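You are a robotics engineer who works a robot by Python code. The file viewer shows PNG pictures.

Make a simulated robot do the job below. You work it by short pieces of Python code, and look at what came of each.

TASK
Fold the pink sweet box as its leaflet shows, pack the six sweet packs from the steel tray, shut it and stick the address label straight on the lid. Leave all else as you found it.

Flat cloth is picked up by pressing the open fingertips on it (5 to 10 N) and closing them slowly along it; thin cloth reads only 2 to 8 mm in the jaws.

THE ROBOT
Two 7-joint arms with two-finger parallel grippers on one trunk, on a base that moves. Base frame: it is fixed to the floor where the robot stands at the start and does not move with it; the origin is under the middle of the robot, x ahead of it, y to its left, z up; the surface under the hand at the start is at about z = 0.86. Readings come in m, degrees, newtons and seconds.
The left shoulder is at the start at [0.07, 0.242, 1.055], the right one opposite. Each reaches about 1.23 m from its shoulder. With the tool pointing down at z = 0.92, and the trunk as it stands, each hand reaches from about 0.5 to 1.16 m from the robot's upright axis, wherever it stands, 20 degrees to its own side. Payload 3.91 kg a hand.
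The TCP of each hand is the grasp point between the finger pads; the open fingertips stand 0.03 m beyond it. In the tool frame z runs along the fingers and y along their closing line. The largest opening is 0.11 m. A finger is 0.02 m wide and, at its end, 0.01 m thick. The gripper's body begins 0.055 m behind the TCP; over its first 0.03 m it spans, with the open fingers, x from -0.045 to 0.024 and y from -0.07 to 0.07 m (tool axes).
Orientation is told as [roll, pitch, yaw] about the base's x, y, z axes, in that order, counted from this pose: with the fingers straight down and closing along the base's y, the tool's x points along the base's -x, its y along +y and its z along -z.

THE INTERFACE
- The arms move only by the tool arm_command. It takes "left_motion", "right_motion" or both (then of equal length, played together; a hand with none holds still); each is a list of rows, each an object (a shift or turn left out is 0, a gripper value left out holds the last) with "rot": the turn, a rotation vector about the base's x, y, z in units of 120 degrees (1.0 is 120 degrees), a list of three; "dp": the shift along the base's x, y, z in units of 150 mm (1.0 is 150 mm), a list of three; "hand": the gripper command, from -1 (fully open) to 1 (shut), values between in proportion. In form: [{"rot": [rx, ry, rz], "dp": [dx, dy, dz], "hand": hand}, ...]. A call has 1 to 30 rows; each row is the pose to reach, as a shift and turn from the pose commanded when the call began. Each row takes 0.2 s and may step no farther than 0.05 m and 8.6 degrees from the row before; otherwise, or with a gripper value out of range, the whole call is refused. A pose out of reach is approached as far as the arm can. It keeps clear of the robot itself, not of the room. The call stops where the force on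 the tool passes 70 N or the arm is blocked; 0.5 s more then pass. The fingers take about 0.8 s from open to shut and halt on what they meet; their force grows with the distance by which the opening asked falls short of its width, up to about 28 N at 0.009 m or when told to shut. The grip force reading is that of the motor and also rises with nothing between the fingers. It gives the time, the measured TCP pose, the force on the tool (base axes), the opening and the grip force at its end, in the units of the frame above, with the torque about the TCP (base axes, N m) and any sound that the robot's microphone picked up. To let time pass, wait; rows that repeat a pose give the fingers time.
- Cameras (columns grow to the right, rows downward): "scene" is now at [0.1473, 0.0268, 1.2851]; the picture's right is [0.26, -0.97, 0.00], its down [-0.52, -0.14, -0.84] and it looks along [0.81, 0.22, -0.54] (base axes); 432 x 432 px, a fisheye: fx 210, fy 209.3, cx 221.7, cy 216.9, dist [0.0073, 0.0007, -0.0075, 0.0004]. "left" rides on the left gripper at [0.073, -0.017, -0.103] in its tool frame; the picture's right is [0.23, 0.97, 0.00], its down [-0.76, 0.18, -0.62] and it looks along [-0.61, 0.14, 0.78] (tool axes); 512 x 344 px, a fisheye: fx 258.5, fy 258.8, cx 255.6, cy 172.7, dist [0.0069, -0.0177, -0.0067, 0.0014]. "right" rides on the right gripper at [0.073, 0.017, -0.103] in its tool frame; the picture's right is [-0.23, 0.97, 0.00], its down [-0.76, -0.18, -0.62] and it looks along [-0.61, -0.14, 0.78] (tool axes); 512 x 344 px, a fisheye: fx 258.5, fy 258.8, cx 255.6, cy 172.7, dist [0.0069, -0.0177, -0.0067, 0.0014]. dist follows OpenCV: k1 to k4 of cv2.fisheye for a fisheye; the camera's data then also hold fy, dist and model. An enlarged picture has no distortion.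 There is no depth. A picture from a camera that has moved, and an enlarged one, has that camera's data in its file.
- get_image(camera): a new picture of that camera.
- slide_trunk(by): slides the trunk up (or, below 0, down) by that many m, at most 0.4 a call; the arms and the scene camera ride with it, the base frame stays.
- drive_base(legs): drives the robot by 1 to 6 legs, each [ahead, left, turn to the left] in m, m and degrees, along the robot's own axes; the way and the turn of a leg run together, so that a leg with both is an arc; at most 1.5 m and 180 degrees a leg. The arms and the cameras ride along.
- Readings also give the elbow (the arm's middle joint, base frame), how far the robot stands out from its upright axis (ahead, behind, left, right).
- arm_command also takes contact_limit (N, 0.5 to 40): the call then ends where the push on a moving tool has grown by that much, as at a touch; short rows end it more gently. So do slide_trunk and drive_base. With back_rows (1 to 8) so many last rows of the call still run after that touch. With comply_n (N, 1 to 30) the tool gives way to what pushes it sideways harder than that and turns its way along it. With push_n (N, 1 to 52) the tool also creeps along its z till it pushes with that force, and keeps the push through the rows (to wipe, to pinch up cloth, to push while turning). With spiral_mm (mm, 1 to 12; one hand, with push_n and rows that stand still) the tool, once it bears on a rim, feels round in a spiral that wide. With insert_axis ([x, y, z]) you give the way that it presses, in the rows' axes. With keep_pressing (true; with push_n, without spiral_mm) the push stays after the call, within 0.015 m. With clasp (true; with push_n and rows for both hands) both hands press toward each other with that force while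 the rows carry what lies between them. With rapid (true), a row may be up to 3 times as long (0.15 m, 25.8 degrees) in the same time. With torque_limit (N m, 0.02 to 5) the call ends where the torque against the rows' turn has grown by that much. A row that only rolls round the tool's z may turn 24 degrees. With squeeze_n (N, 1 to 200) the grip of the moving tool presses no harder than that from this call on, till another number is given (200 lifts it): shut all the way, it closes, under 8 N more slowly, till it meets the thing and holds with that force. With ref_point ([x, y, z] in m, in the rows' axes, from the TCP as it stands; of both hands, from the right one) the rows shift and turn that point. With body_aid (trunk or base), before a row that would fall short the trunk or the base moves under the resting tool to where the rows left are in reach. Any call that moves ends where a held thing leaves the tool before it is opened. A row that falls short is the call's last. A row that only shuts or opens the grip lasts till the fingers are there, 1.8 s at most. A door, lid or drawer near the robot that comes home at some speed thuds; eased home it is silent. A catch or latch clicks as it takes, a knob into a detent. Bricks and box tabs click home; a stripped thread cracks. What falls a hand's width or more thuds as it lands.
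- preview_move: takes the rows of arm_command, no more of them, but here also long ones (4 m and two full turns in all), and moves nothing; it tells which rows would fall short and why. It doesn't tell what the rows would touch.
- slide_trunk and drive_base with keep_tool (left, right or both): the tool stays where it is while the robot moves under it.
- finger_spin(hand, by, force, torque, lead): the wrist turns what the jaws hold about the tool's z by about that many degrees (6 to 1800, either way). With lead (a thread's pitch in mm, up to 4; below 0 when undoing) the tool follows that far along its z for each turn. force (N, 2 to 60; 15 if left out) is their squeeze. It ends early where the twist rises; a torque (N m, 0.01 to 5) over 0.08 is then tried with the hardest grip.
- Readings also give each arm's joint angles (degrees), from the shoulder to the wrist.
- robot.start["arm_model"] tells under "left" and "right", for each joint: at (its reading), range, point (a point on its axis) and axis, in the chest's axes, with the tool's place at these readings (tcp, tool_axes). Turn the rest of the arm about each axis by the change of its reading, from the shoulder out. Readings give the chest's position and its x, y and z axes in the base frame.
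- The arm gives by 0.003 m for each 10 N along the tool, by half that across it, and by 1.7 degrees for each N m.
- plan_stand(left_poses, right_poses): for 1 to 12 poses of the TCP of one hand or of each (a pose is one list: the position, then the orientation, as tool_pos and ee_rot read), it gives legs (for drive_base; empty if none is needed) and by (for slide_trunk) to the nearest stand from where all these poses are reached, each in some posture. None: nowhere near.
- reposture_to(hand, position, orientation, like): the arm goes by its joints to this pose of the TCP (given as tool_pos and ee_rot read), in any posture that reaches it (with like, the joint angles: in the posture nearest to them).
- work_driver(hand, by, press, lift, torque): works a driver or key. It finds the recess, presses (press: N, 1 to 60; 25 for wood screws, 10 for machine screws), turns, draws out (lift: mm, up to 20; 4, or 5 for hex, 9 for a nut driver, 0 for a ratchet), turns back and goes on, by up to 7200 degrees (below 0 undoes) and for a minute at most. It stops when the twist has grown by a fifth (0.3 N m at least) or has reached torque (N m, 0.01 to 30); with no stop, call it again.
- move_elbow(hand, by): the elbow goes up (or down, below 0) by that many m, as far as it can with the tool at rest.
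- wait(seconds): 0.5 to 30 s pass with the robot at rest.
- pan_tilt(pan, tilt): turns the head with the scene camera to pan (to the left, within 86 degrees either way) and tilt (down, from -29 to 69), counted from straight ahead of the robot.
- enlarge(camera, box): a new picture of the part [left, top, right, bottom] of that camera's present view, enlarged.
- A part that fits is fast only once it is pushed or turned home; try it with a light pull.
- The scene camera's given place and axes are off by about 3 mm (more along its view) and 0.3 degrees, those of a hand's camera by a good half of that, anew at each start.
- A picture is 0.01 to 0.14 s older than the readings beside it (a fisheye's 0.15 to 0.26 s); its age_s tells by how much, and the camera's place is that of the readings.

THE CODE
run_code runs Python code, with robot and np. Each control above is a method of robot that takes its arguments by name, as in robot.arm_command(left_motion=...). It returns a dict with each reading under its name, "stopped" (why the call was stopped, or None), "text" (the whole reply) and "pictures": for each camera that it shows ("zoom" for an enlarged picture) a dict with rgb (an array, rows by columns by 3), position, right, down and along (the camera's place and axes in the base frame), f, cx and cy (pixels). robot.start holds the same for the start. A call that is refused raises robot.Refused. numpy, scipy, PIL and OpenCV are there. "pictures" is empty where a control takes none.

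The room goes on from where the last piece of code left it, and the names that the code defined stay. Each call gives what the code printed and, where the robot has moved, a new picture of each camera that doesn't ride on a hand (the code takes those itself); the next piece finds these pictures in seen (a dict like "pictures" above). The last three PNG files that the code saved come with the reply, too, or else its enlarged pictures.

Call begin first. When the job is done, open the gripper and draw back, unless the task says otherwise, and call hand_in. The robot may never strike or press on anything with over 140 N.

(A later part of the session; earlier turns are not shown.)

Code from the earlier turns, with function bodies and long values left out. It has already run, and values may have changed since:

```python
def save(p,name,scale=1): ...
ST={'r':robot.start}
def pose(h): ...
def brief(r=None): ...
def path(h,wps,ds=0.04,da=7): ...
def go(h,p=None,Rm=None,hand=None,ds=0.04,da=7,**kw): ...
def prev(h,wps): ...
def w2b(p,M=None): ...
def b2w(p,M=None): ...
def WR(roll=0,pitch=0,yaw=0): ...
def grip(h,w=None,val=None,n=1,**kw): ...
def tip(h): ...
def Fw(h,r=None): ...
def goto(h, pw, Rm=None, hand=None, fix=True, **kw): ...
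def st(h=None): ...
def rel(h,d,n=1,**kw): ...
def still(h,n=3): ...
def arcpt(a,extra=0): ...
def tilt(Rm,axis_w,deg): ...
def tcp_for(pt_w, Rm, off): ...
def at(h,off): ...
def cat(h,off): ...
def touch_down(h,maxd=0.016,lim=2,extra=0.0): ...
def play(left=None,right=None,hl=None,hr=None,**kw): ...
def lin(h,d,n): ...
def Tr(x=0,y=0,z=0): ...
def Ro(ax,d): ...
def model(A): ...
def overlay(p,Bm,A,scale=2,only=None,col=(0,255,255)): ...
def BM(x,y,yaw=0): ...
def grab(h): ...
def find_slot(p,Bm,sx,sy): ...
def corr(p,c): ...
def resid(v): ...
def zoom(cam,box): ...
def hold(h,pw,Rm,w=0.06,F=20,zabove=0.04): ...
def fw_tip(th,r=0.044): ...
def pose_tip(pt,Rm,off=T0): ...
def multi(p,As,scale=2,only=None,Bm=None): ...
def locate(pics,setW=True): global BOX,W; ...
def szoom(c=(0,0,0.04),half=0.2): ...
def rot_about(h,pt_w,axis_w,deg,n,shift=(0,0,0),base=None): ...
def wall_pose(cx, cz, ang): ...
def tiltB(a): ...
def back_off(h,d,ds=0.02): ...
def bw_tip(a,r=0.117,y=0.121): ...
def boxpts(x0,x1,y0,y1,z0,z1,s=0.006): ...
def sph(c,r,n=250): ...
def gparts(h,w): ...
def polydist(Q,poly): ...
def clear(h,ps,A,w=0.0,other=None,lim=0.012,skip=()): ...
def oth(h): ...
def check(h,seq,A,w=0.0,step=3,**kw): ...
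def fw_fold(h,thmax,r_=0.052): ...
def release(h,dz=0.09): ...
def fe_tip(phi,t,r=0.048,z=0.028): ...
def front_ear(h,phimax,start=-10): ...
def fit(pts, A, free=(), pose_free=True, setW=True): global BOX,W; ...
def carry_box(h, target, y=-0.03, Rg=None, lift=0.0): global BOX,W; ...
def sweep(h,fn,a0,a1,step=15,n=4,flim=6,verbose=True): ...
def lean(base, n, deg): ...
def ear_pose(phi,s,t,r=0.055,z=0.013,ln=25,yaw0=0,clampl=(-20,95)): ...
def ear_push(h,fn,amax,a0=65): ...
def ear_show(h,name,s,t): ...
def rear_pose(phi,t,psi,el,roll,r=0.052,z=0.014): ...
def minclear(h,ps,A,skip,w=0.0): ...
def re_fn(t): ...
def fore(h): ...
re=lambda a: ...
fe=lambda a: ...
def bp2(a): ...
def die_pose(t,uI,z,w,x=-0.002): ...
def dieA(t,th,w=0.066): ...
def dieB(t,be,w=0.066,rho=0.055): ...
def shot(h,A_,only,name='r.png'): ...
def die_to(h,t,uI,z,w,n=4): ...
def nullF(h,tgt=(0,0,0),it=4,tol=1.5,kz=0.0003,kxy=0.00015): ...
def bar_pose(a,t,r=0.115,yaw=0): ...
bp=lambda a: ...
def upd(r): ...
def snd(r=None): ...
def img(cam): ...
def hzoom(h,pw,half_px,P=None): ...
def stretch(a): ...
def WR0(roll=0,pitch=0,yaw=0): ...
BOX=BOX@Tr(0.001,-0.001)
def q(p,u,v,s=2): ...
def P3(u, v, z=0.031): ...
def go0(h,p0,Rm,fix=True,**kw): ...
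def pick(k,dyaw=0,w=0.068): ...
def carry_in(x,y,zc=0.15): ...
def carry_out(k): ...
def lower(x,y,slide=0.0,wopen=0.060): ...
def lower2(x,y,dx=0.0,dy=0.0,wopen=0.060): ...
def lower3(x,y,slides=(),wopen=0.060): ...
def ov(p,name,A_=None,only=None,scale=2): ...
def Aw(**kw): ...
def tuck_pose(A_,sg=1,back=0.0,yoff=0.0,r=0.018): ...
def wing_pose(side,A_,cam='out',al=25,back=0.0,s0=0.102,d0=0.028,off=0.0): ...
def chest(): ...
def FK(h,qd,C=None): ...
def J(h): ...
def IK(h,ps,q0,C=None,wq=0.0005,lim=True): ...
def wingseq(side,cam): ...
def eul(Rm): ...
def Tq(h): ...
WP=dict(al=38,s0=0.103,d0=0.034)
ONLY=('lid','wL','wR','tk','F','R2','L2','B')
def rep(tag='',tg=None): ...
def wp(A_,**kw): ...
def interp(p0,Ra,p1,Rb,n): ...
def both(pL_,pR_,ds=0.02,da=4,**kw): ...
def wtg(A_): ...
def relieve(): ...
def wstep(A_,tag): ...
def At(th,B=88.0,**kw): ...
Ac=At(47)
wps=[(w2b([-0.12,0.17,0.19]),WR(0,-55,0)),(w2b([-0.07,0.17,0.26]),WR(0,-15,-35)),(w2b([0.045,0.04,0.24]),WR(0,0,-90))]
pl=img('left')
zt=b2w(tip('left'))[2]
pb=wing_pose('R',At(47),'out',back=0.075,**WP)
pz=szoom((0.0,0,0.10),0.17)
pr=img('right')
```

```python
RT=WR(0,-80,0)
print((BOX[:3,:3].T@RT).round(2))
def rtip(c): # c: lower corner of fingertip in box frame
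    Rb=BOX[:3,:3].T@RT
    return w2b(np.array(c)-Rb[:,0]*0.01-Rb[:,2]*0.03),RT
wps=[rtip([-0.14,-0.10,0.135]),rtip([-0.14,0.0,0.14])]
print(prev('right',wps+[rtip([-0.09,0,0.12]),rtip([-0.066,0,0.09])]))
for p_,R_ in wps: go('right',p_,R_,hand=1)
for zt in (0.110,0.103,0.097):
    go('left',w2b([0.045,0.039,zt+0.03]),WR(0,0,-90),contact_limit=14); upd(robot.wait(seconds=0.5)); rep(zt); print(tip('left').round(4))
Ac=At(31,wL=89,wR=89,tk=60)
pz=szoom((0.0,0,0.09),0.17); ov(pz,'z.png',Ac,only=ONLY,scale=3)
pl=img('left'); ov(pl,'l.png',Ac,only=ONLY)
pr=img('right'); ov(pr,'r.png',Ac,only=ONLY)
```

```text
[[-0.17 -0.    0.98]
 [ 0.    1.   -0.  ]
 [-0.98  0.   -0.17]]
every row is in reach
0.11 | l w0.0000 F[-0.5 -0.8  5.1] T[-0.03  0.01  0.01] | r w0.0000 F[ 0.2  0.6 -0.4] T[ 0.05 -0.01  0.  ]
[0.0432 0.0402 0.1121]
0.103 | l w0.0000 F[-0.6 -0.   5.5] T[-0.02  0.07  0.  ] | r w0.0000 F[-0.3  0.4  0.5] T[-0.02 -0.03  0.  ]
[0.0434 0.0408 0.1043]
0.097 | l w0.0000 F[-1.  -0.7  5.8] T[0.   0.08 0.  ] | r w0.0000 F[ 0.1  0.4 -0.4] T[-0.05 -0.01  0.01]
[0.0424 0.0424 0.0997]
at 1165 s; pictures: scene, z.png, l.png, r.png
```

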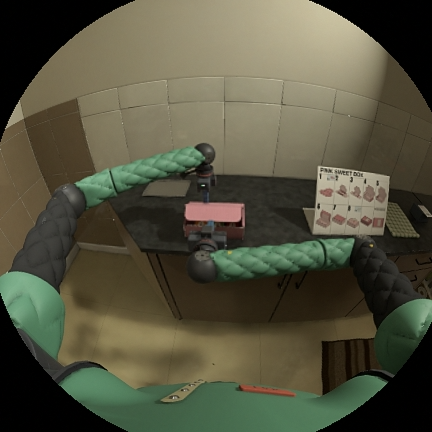

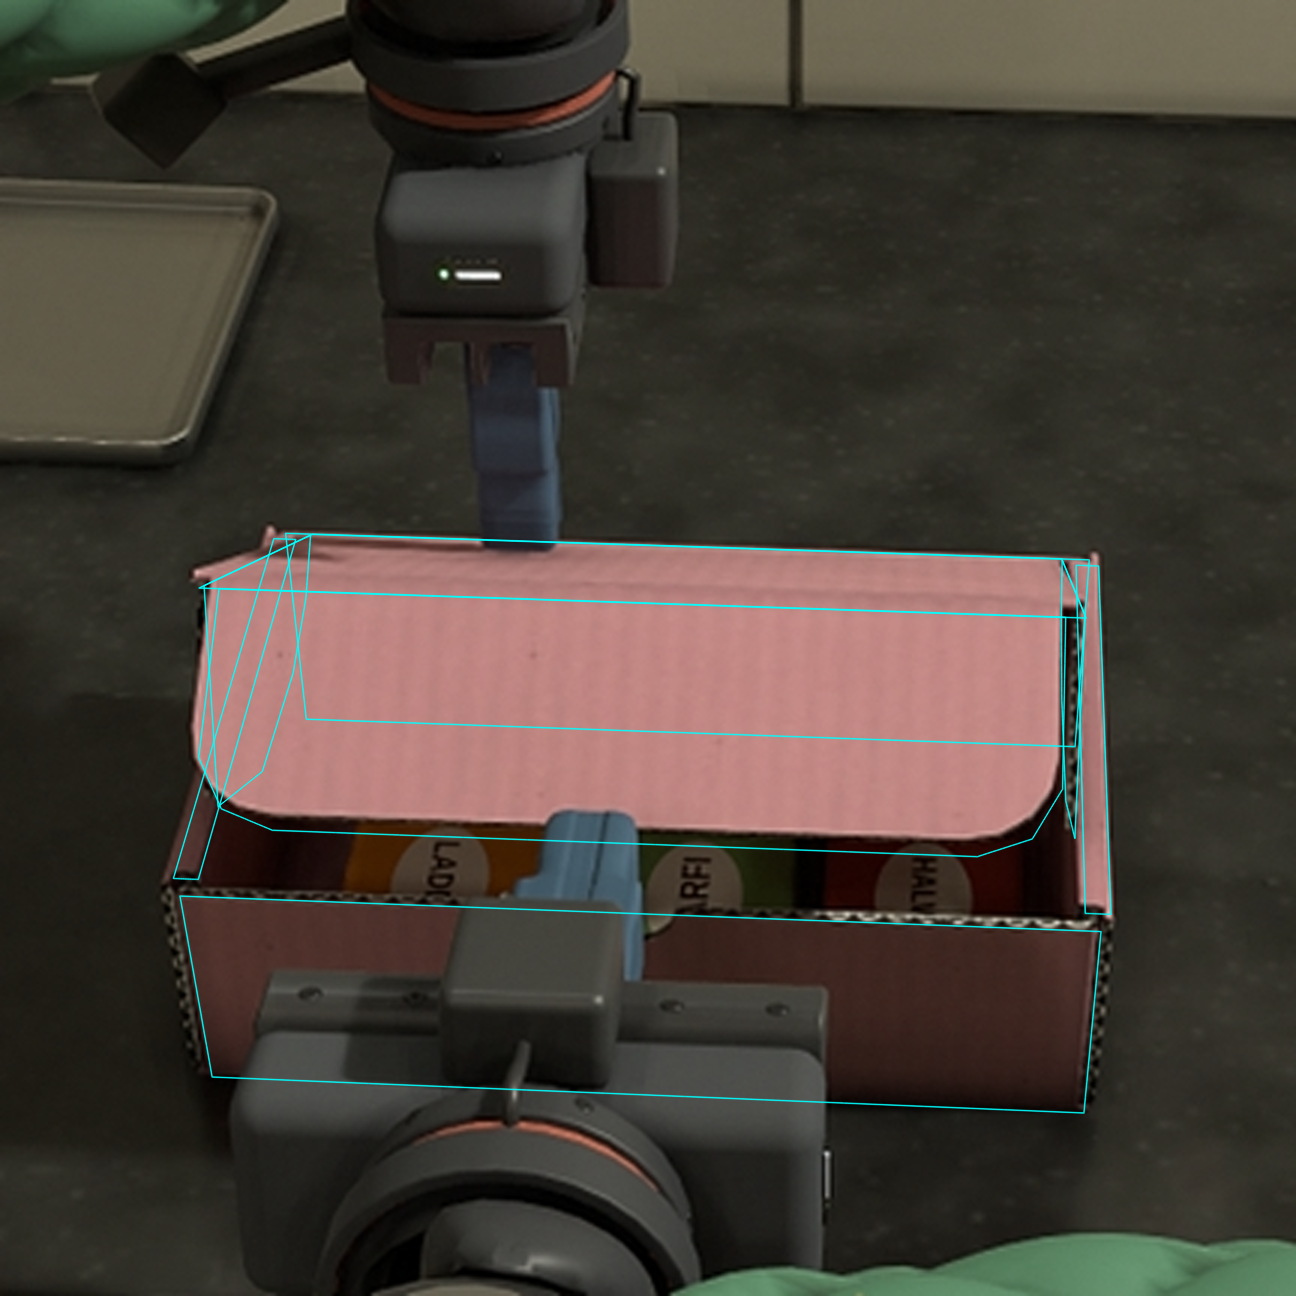

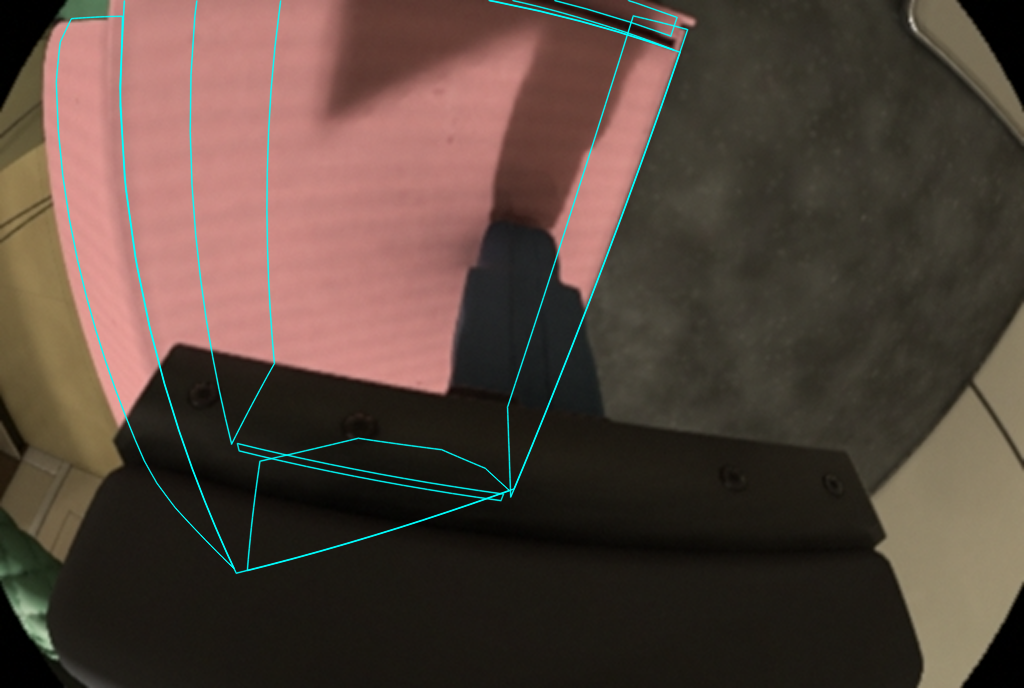

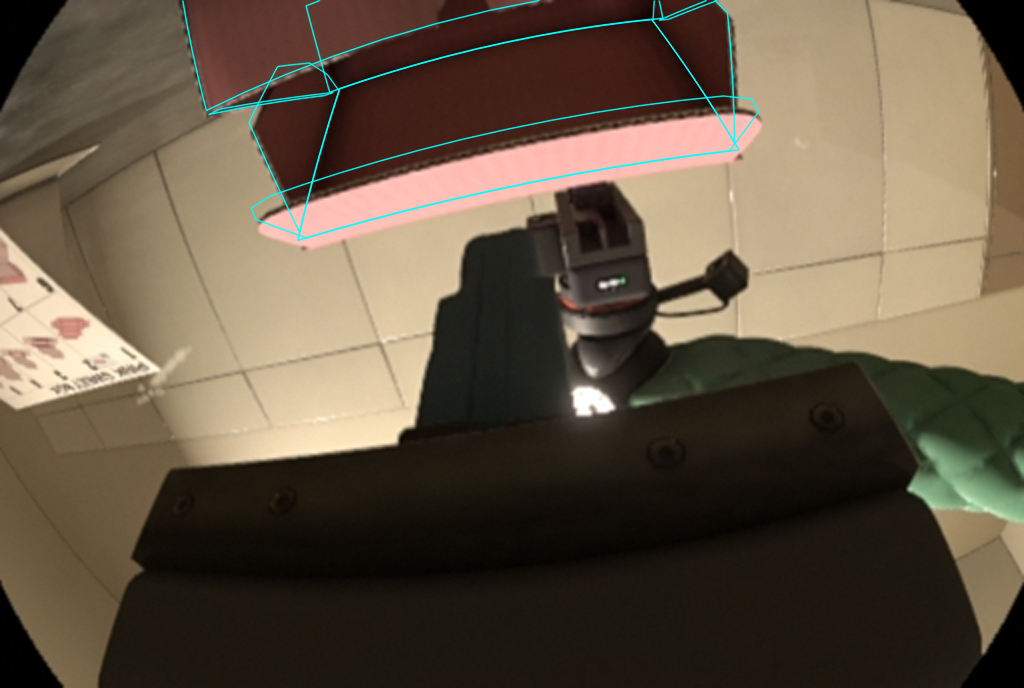

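```python
pts=[(pz,3,195,576,'lid',(0.1485,0.11)),(pz,3,1083,603,'lid',(0.1485,-0.11)),(pz,3,175,887,'F',(-0.069,0.118)),(pz,3,1100,922,'F',(-0.069,-0.118)),(pz,3,270,816,'tk',(0.063,0.085)),(pz,3,972,840,'tk',(0.063,-0.085)),(pz,3,1086,1110,'F',(0,-0.118)),(pz,3,207,1075,'F',(0,0.118)),
(pr,2,304,247,'lid',(0.1485,-0.11)),(pr,2,740,157,'lid',(0.1485,0.11)),(pr,2,207,112,'F',(-0.069,-0.118)),(pr,2,258,228,'tk',(0.045,-0.105)),(pr,2,762,118,'tk',(0.045,0.105)),(pl,2,676,50,'lid',(0.0,0.11)),(pl,2,510,492,'lid',(0.0,-0.11))][:-1]
B0=BOX.copy()
out=fit(pts,Ac,free=('lid','tk','F','B'))
print((np.linalg.inv(B0)@BOX).round(4)); print('theta',90-out['lid']-(out['B']-90))
m=model(out); print(np.round(m['tk'][1],4)[[0,3]],np.round(m['F'][1],4)[1],np.round(m['lid'][1],4)[0])
ov(pz,'z.png',out,only=ONLY,scale=3); ov(pr,'r.png',out,only=ONLY)
```

```text
res mm [0.  0.6 0.3 0.2 1.1 0.5 0.5 0.7 0.5 0.1 0.7 0.6 1.3 0.3 0.8 0.1 1.5 0.5
 0.1 0.1 1.3 1.4 0.8 0.6 0.9 1.3 0.3 0.5]
box in W0 [-0.0127  0.0509  0.    ] yaw 0.11 {'F': 89.5, 'B': 89.9, 'wL': 89.0, 'eFL': 90.0, 'lid': 57.4, 'eBL': 90.0, 'eBR': 90.0, 'eFR': 90.0, 'R1': 90.0, 'R2': 90.0, 'R3': 90.0, 'L1': 90.0, 'L2': 90.0, 'L3': 90.0, 'tk': 61.5, 'wR': 89.0}
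[[ 1.e+00  5.e-04  0.e+00  6.e-04]
 [-5.e-04  1.e+00  0.e+00  6.e-04]
 [ 0.e+00  0.e+00  1.e+00  0.e+00]
 [ 0.e+00  0.e+00  0.e+00  1.e+00]]
theta 32.716800989396155
[[-0.0483 -0.105   0.1505  1.    ]
 [-0.1035 -0.085   0.1201  1.    ]] [-0.0771 -0.118   0.0702  1.    ] [ 0.0766 -0.11    0.0702  1.    ]
at 1165 s; pictures: z.png, r.png
```

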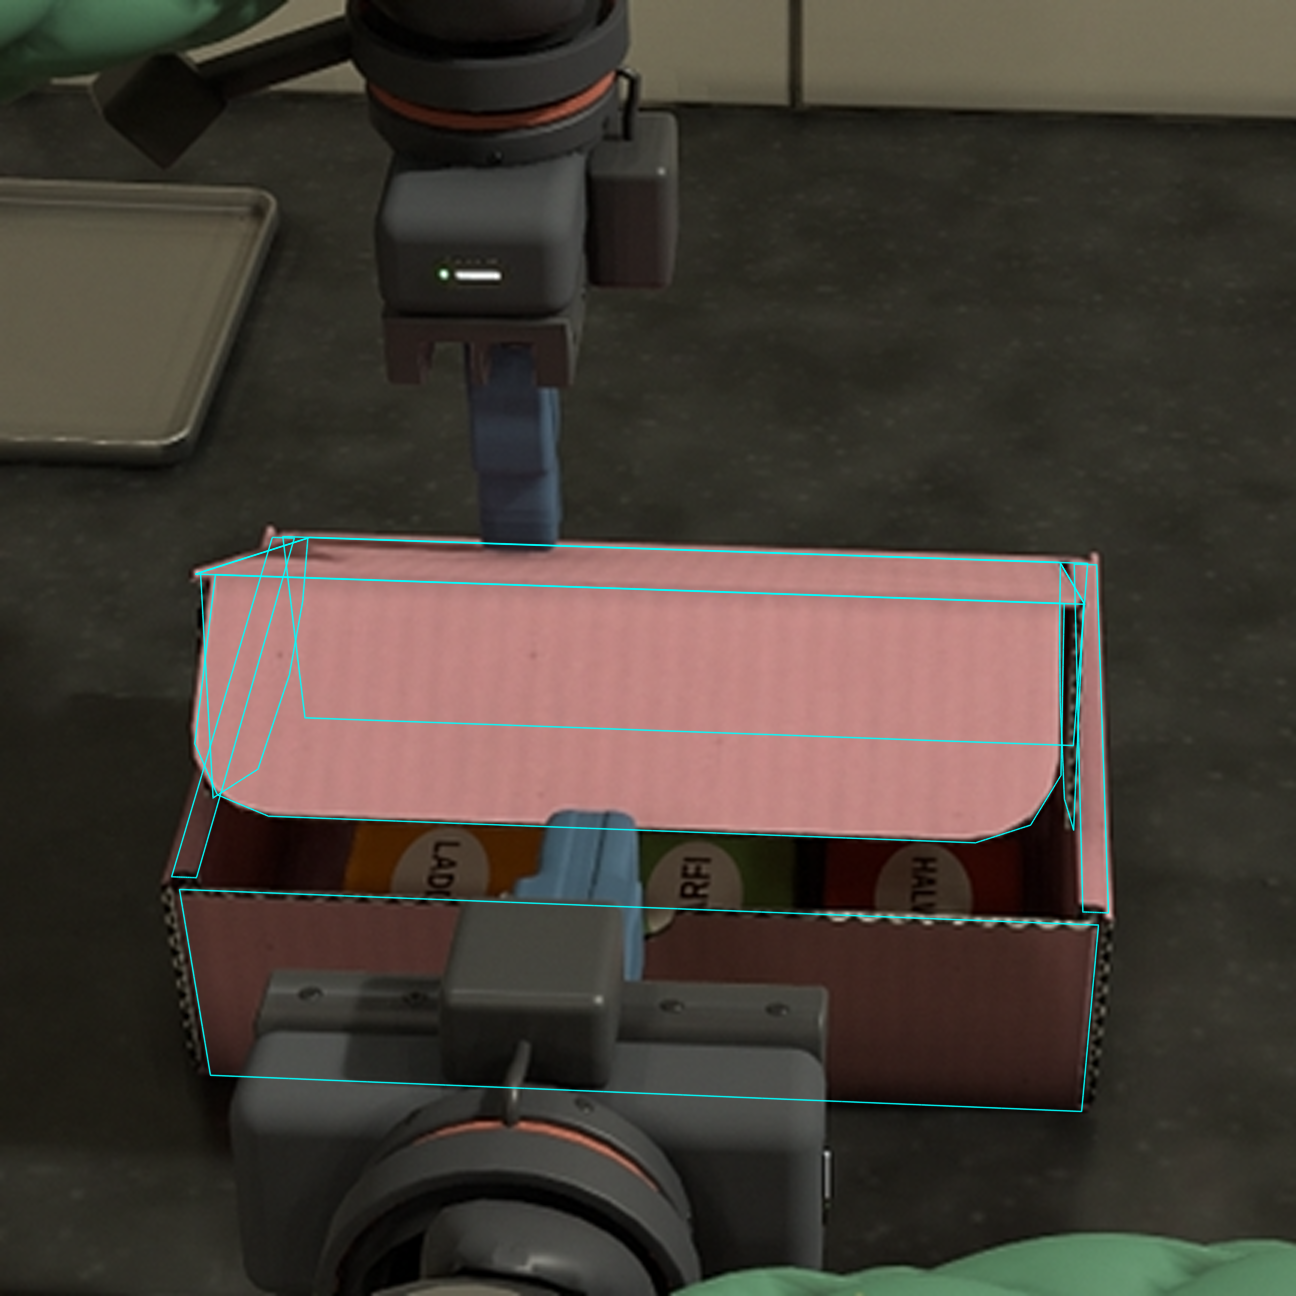

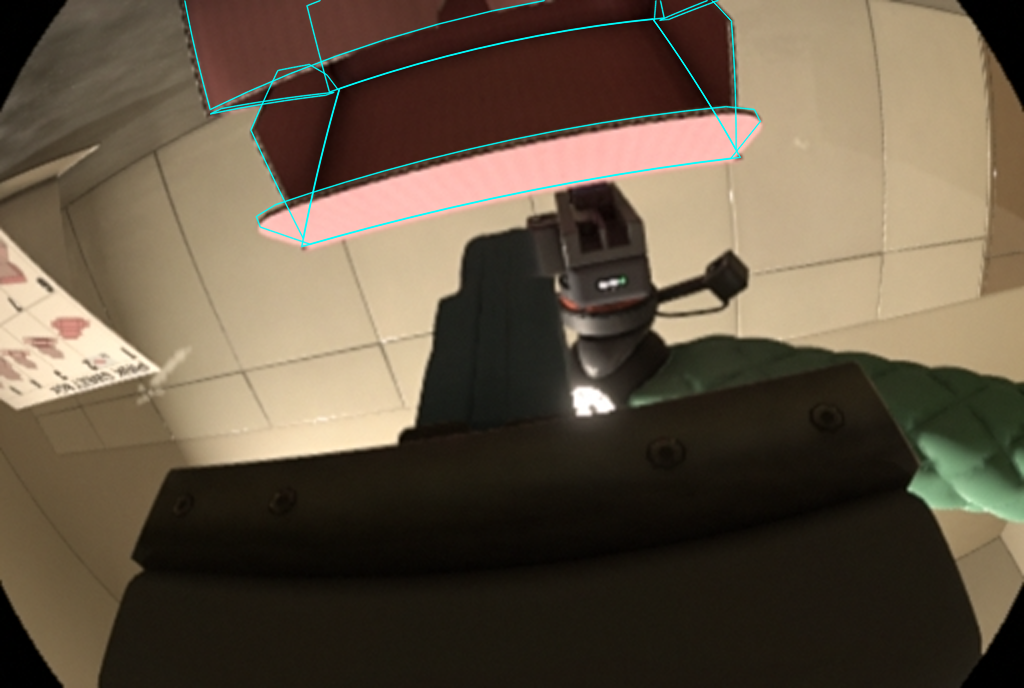

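```python
A=dict(out); A['B']=90.0
def cpt(th,ph,r=0.047,y=0.01):
    a=np.radians(th); b=np.radians(th-ph)
    c=np.array([0.0766-0.1485*np.cos(a),y,0.0702+0.1485*np.sin(a)])
    v=np.array([-np.cos(b),0,np.sin(b)]); n=np.array([np.sin(b),0,np.cos(b)])
    return c+v*r+n*0.0005
print([cpt(32.7,f).round(4).tolist() for f in (50,62,80,102)])
go('right',*rtip(cpt(32.7,48)))
goto('right',b2w(rtip(cpt(32.7,54))[0]),RT)
for ph in (66,78,88,96,102):
    t=rtip(cpt(32.7,ph)); go('right',*t,contact_limit=10); upd(robot.wait(seconds=0.5)); rep(ph); print(((BOX[:3,:3].T@(pose('right')[0]-t[0]))*1000).round(1),tip('left').round(4))
Ac=At(32.7,B=90,wL=89,wR=89,tk=102)
pz=szoom((0.0,0,0.09),0.17); ov(pz,'z.png',Ac,only=ONLY,scale=3)
pl=img('left'); ov(pl,'l.png',Ac,only=ONLY)
pr=img('right'); ov(pr,'r.png',Ac,only=ONLY)
```

```text
[[-0.0934, 0.01, 0.1369], [-0.0896, 0.01, 0.1279], [-0.0806, 0.01, 0.1162], [-0.0654, 0.01, 0.1066]]
66 | l w0.0000 F[-0.9  0.   3.2] T[-0.01  0.05 -0.03] | r w0.0000 F[-0.7 -0.1  1.2] T[ 0.    0.   -0.02]
[1.4 0.7 0.9] [0.0424 0.0412 0.0984]
78 | l w0.0000 F[-0.6  0.3  3.4] T[ 0.05  0.01 -0.02] | r w0.0000 F[-2.  -2.6  0.6] T[-0.03  0.01 -0.03]
[-0.8  0.8 -0. ] [0.0434 0.0414 0.0987]
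88 | l w0.0000 F[-1.   0.6  1.3] T[-0.02  0.05 -0.01] | r w0.0000 F[-3.2  1.5  1.4] T[0.01 0.01 0.07]
[-0.2  1.9  1.1] [0.0433 0.0414 0.0986]
96 | l w0.0000 F[-0.9  0.   3. ] T[0.01 0.02 0.  ] | r w0.0000 F[-3.5  1.   1.9] T[ 0.01 -0.01  0.08]
[0.4 1.5 0.9] [0.0434 0.0414 0.0986]
102 | l w0.0000 F[-0.1 -0.5  1.4] T[-0.02  0.02  0.02] | r w0.0000 F[-4.6  1.2  1.3] T[0.   0.03 0.04]
[-0.8  2.5  2. ] [0.0436 0.0412 0.0987]
at 1174 s; pictures: scene, z.png, l.png, r.png
```

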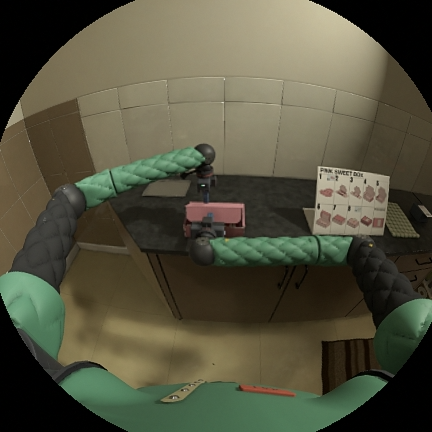

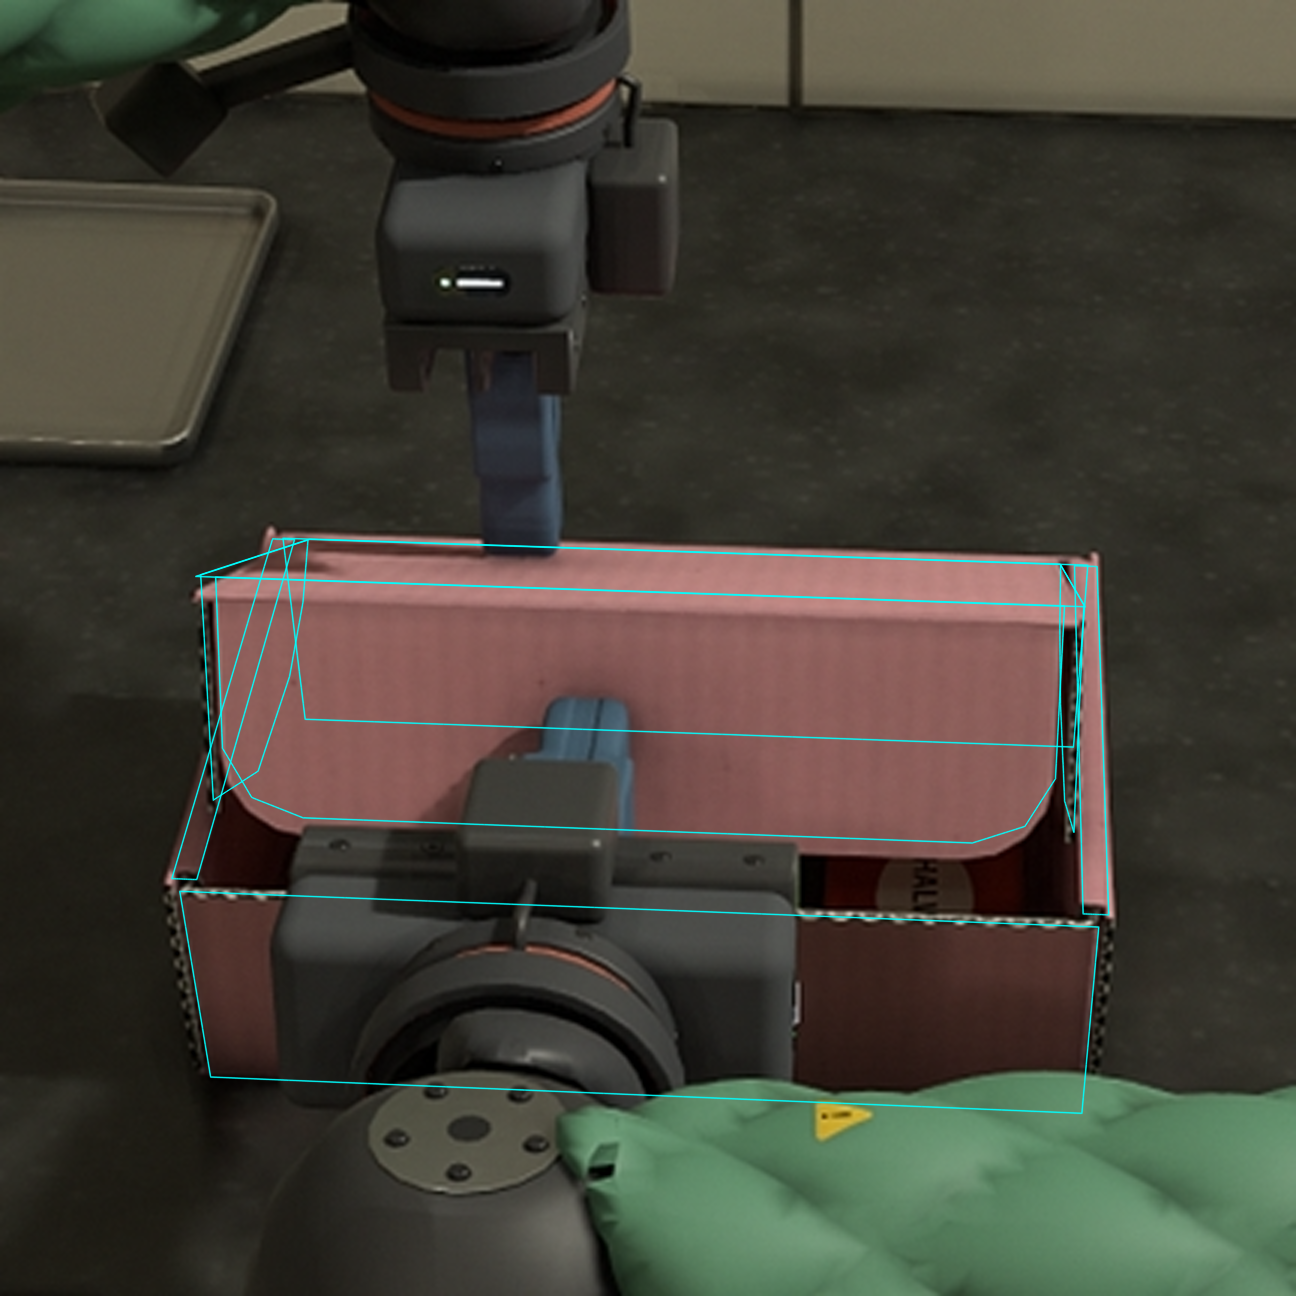

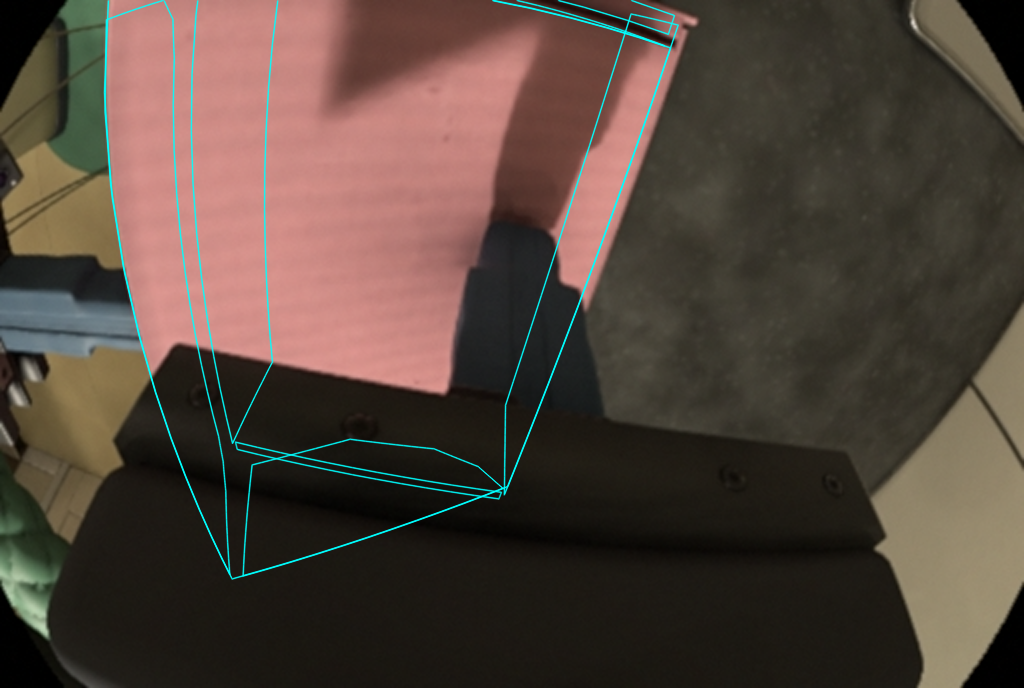

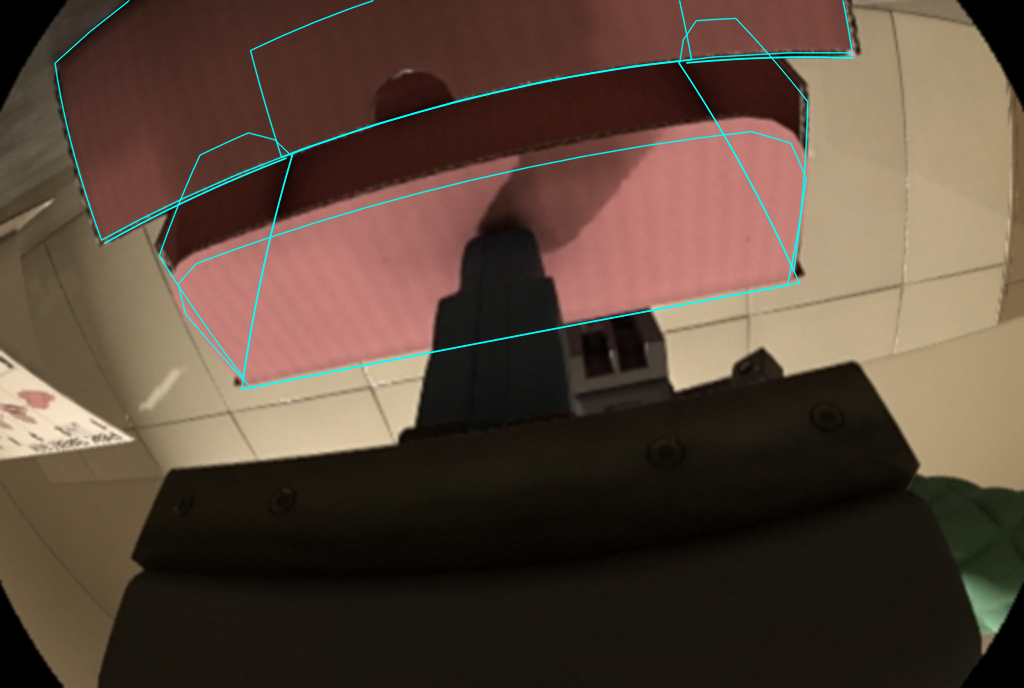

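```python
def ltip(th,x=0.045,y=0.039): return w2b([x,y,0.0718+0.043*np.tan(np.radians(th))-0.002+0.03]),WR(0,0,-90)
for th,r_ in ((28.5,0.047),(26,0.046)):
    t=(ltip(th),rtip(cpt(th,103,r_))); both(*t,contact_limit=12); upd(robot.wait(seconds=0.5)); rep(th,t)
Ac=At(26,B=90,wL=89,wR=89,tk=102)
pz=szoom((0.0,0,0.09),0.17); ov(pz,'z.png',Ac,only=('lid','tk','F'),scale=3)
save(szoom((-0.07,-0.09,0.085),0.05),'z2.png',2)
pr=img('right'); ov(pr,'r.png',Ac,only=('lid','tk','F'))
```

```text
28.5 | l w0.0000 F[-0.1  1.9  1.9] T[ 0.06 -0.03  0.  ] e[-0.7  3.1  1.3] | r w0.0000 F[-2.5  2.2  0.5] T[ 0.05 -0.01  0.07] e[-0.6  0.9  1.9]
26 | l w0.0000 F[ 0.2 -0.5  2.4] T[-0.04  0.03  0.05] e[-1.4  2.8  1.9] | r w0.0000 F[-3.5  2.6  0.5] T[0.03 0.03 0.06] e[-0.8  0.2  2. ]
at 1177 s; pictures: scene, z.png, z2.png, r.png
```

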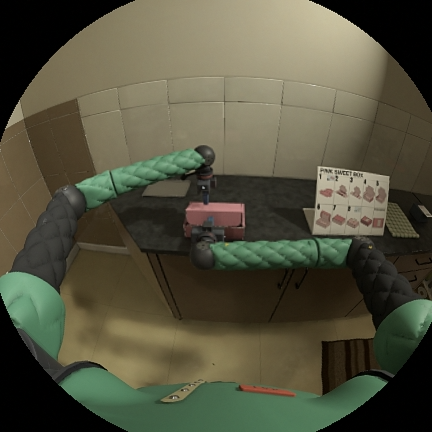

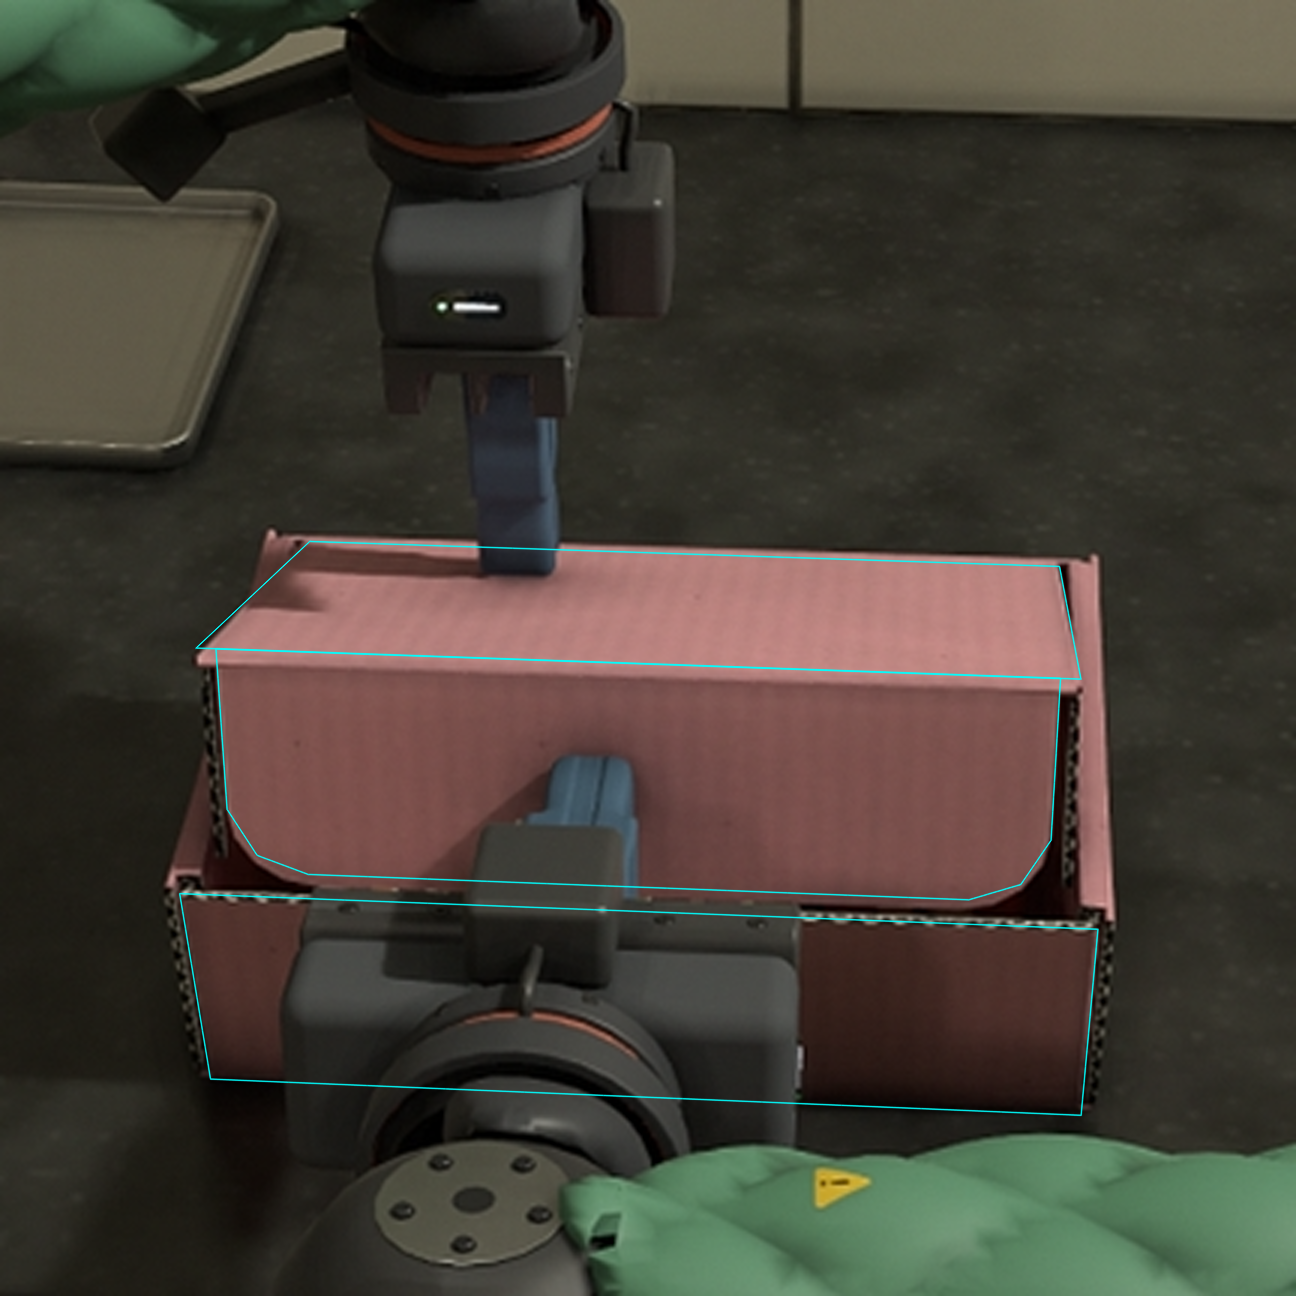

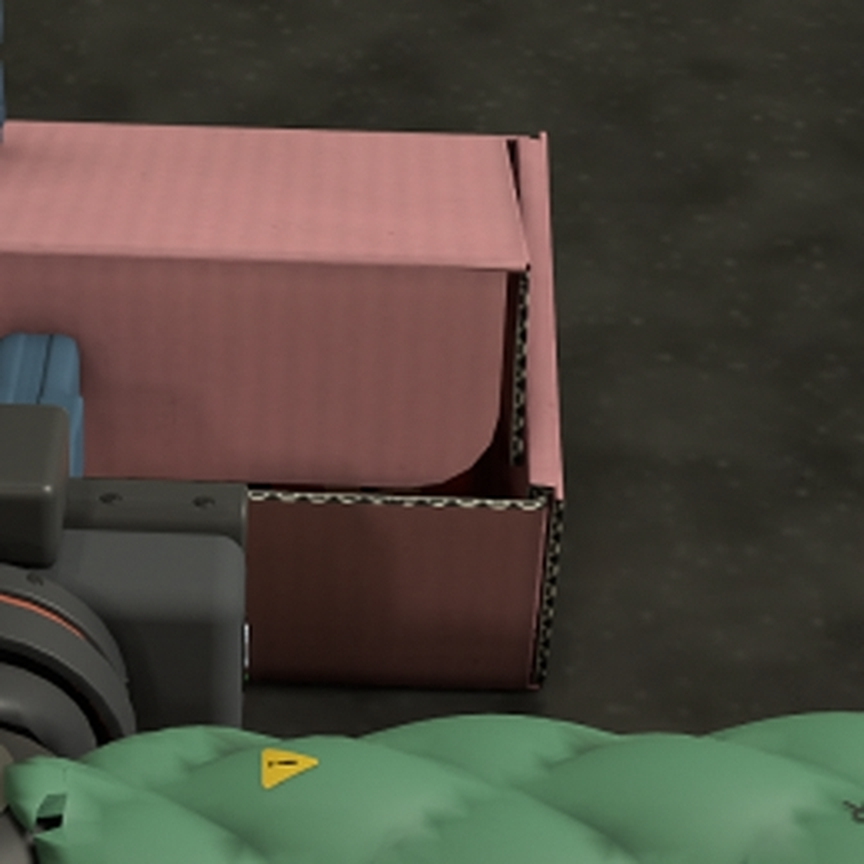

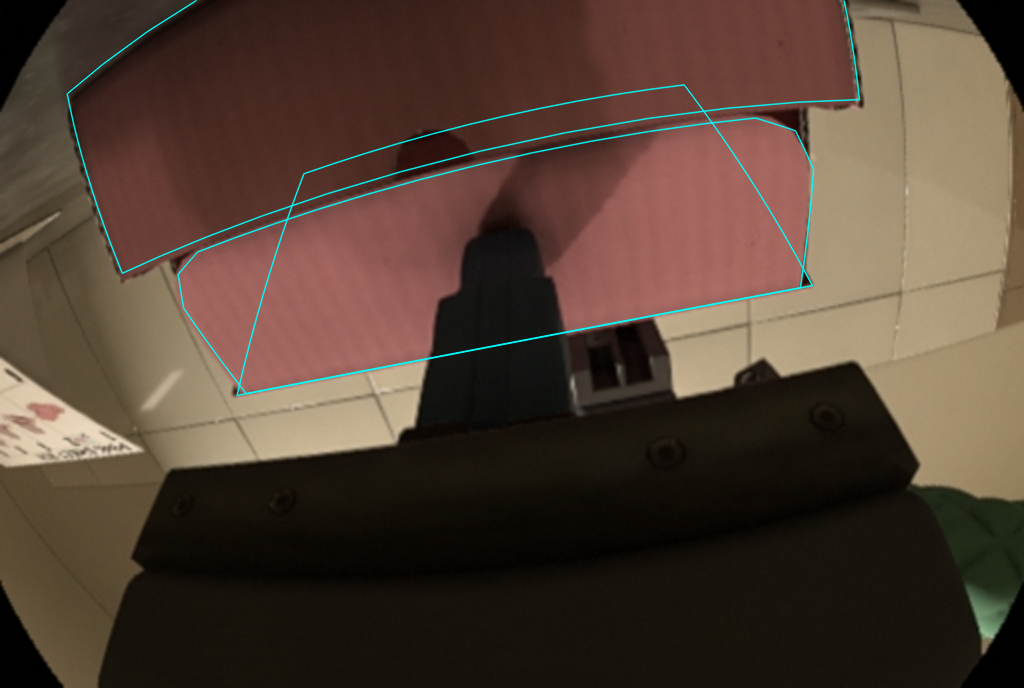

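```python
for th,r_ in ((23.5,0.044),(20.5,0.040)):
    t=(ltip(th),rtip(cpt(th,103,r_))); both(*t,contact_limit=10); upd(robot.wait(seconds=0.5)); rep(th,t)
Ac=At(20,B=90,wL=89,wR=89,tk=102)
pz=szoom((0.0,0,0.09),0.17); ov(pz,'z.png',Ac,only=('lid',),scale=2)
pr=img('right'); save(pr,'r.png',2)
```

```text
23.5 | l w0.0000 F[-1.   0.1  5.5] T[-0.05  0.08  0.  ] e[-2.3  4.2  1.9] | r w0.0000 F[-3.1  2.6  0.9] T[0.01 0.03 0.12] e[-0.   0.8  3.4]
20.5 | l w0.0000 F[-1.2  0.7  7.1] T[ 0.04  0.09 -0.02] e[-2.5  4.1  3.6] | r w0.0000 F[-5.3  0.1  0.3] T[-0.01 -0.02  0.  ] e[-1.3 -1.1  1.5]
at 1179 s; pictures: scene, z.png, r.png
```

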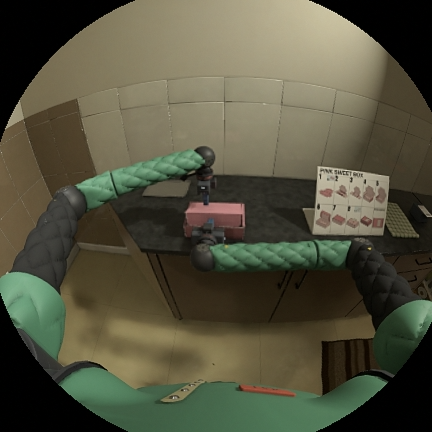

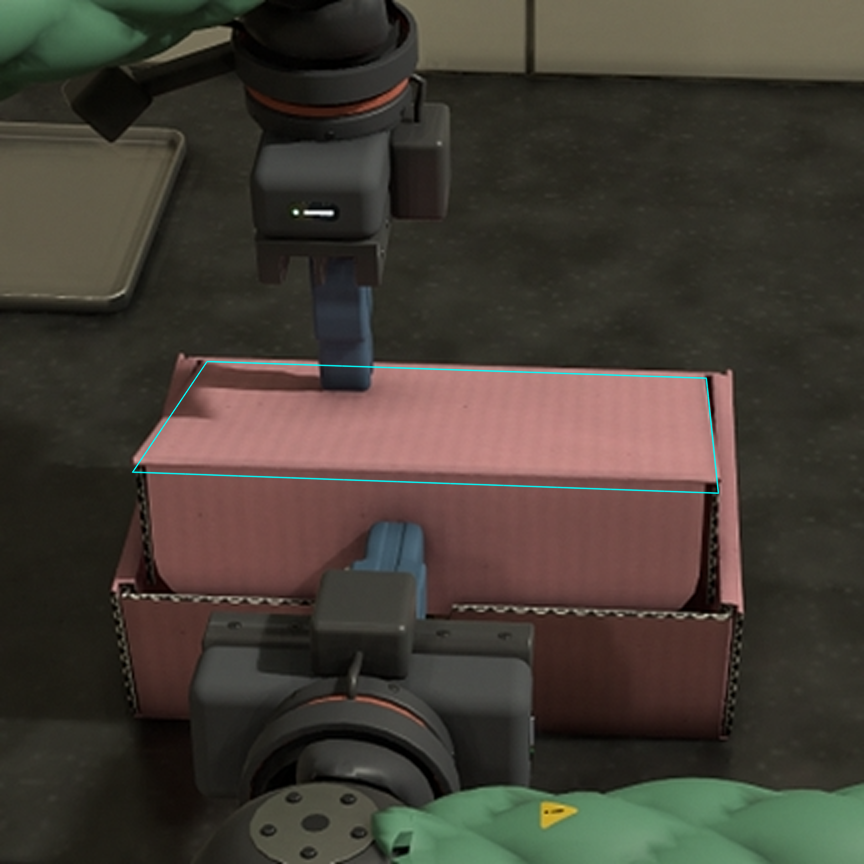

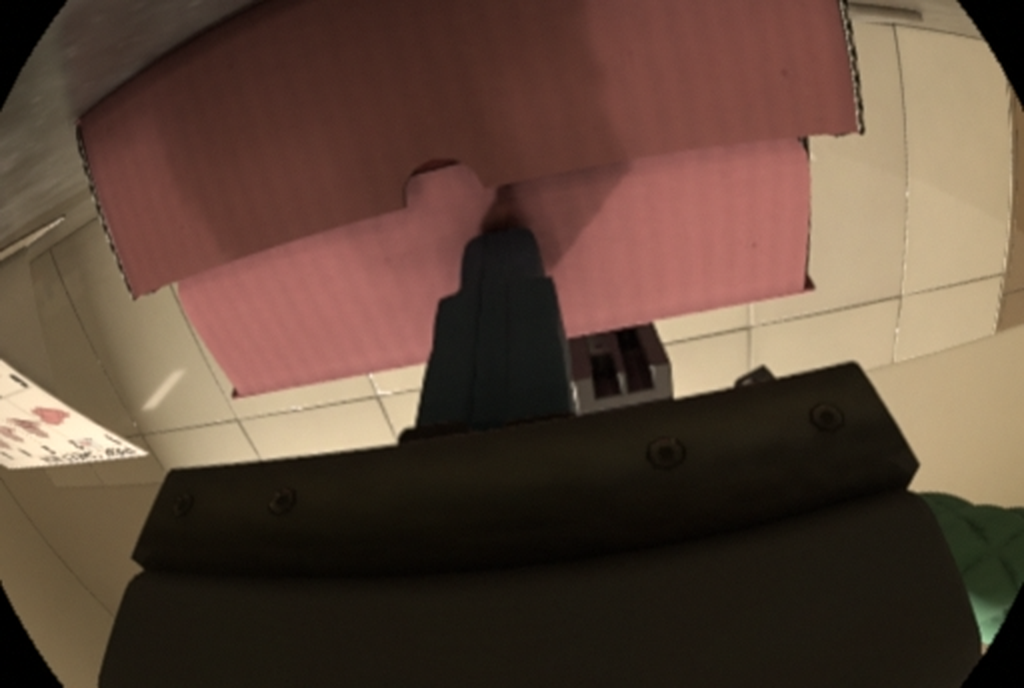

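```python
c=cpt(20.5,103,0.040)
go('left',*ltip(18.5),contact_limit=10)
go('right',*rtip(c+[-0.012,0,0.003])); go('right',*rtip(c+[-0.07,0,0.03])); upd(robot.wait(seconds=0.5)); rep('R off')
for th in (14,9):
    t=ltip(th); go('left',*t,contact_limit=14); upd(robot.wait(seconds=0.5)); rep(th); print(tip('left').round(4))
go('right',w2b([-0.17,-0.14,0.20]),WR(0,-40,0))
upd(robot.wait(seconds=0.5))
Ac=At(10,B=90,wL=89,wR=89,tk=95)
pz=szoom((0.0,0,0.07),0.17); ov(pz,'z.png',Ac,only=('lid',),scale=2)
pr=img('right'); save(pr,'r.png',2)
```

```text
R off | l w0.0000 F[-2.4  0.5  7.4] T[-0.01  0.1  -0.02] | r w0.0000 F[ 0.   0.2 -0.4] T[ 0.02  0.02 -0.01]
14 | l w0.0000 F[-3.6 -0.9  7.5] T[-0.06  0.17  0.02] | r w0.0000 F[ 0.5 -0.8 -0.8] T[ 0.01 -0.   -0.06]
[0.042  0.0416 0.0841]
9 | l w0.0000 F[-4.2 -1.4  7.4] T[-0.03  0.16 -0.02] | r w0.0000 F[-0.  -0.3 -0.6] T[ 0.02 -0.01 -0.01]
[0.0422 0.0411 0.0782]
at 1187 s; pictures: scene, z.png, r.png
```

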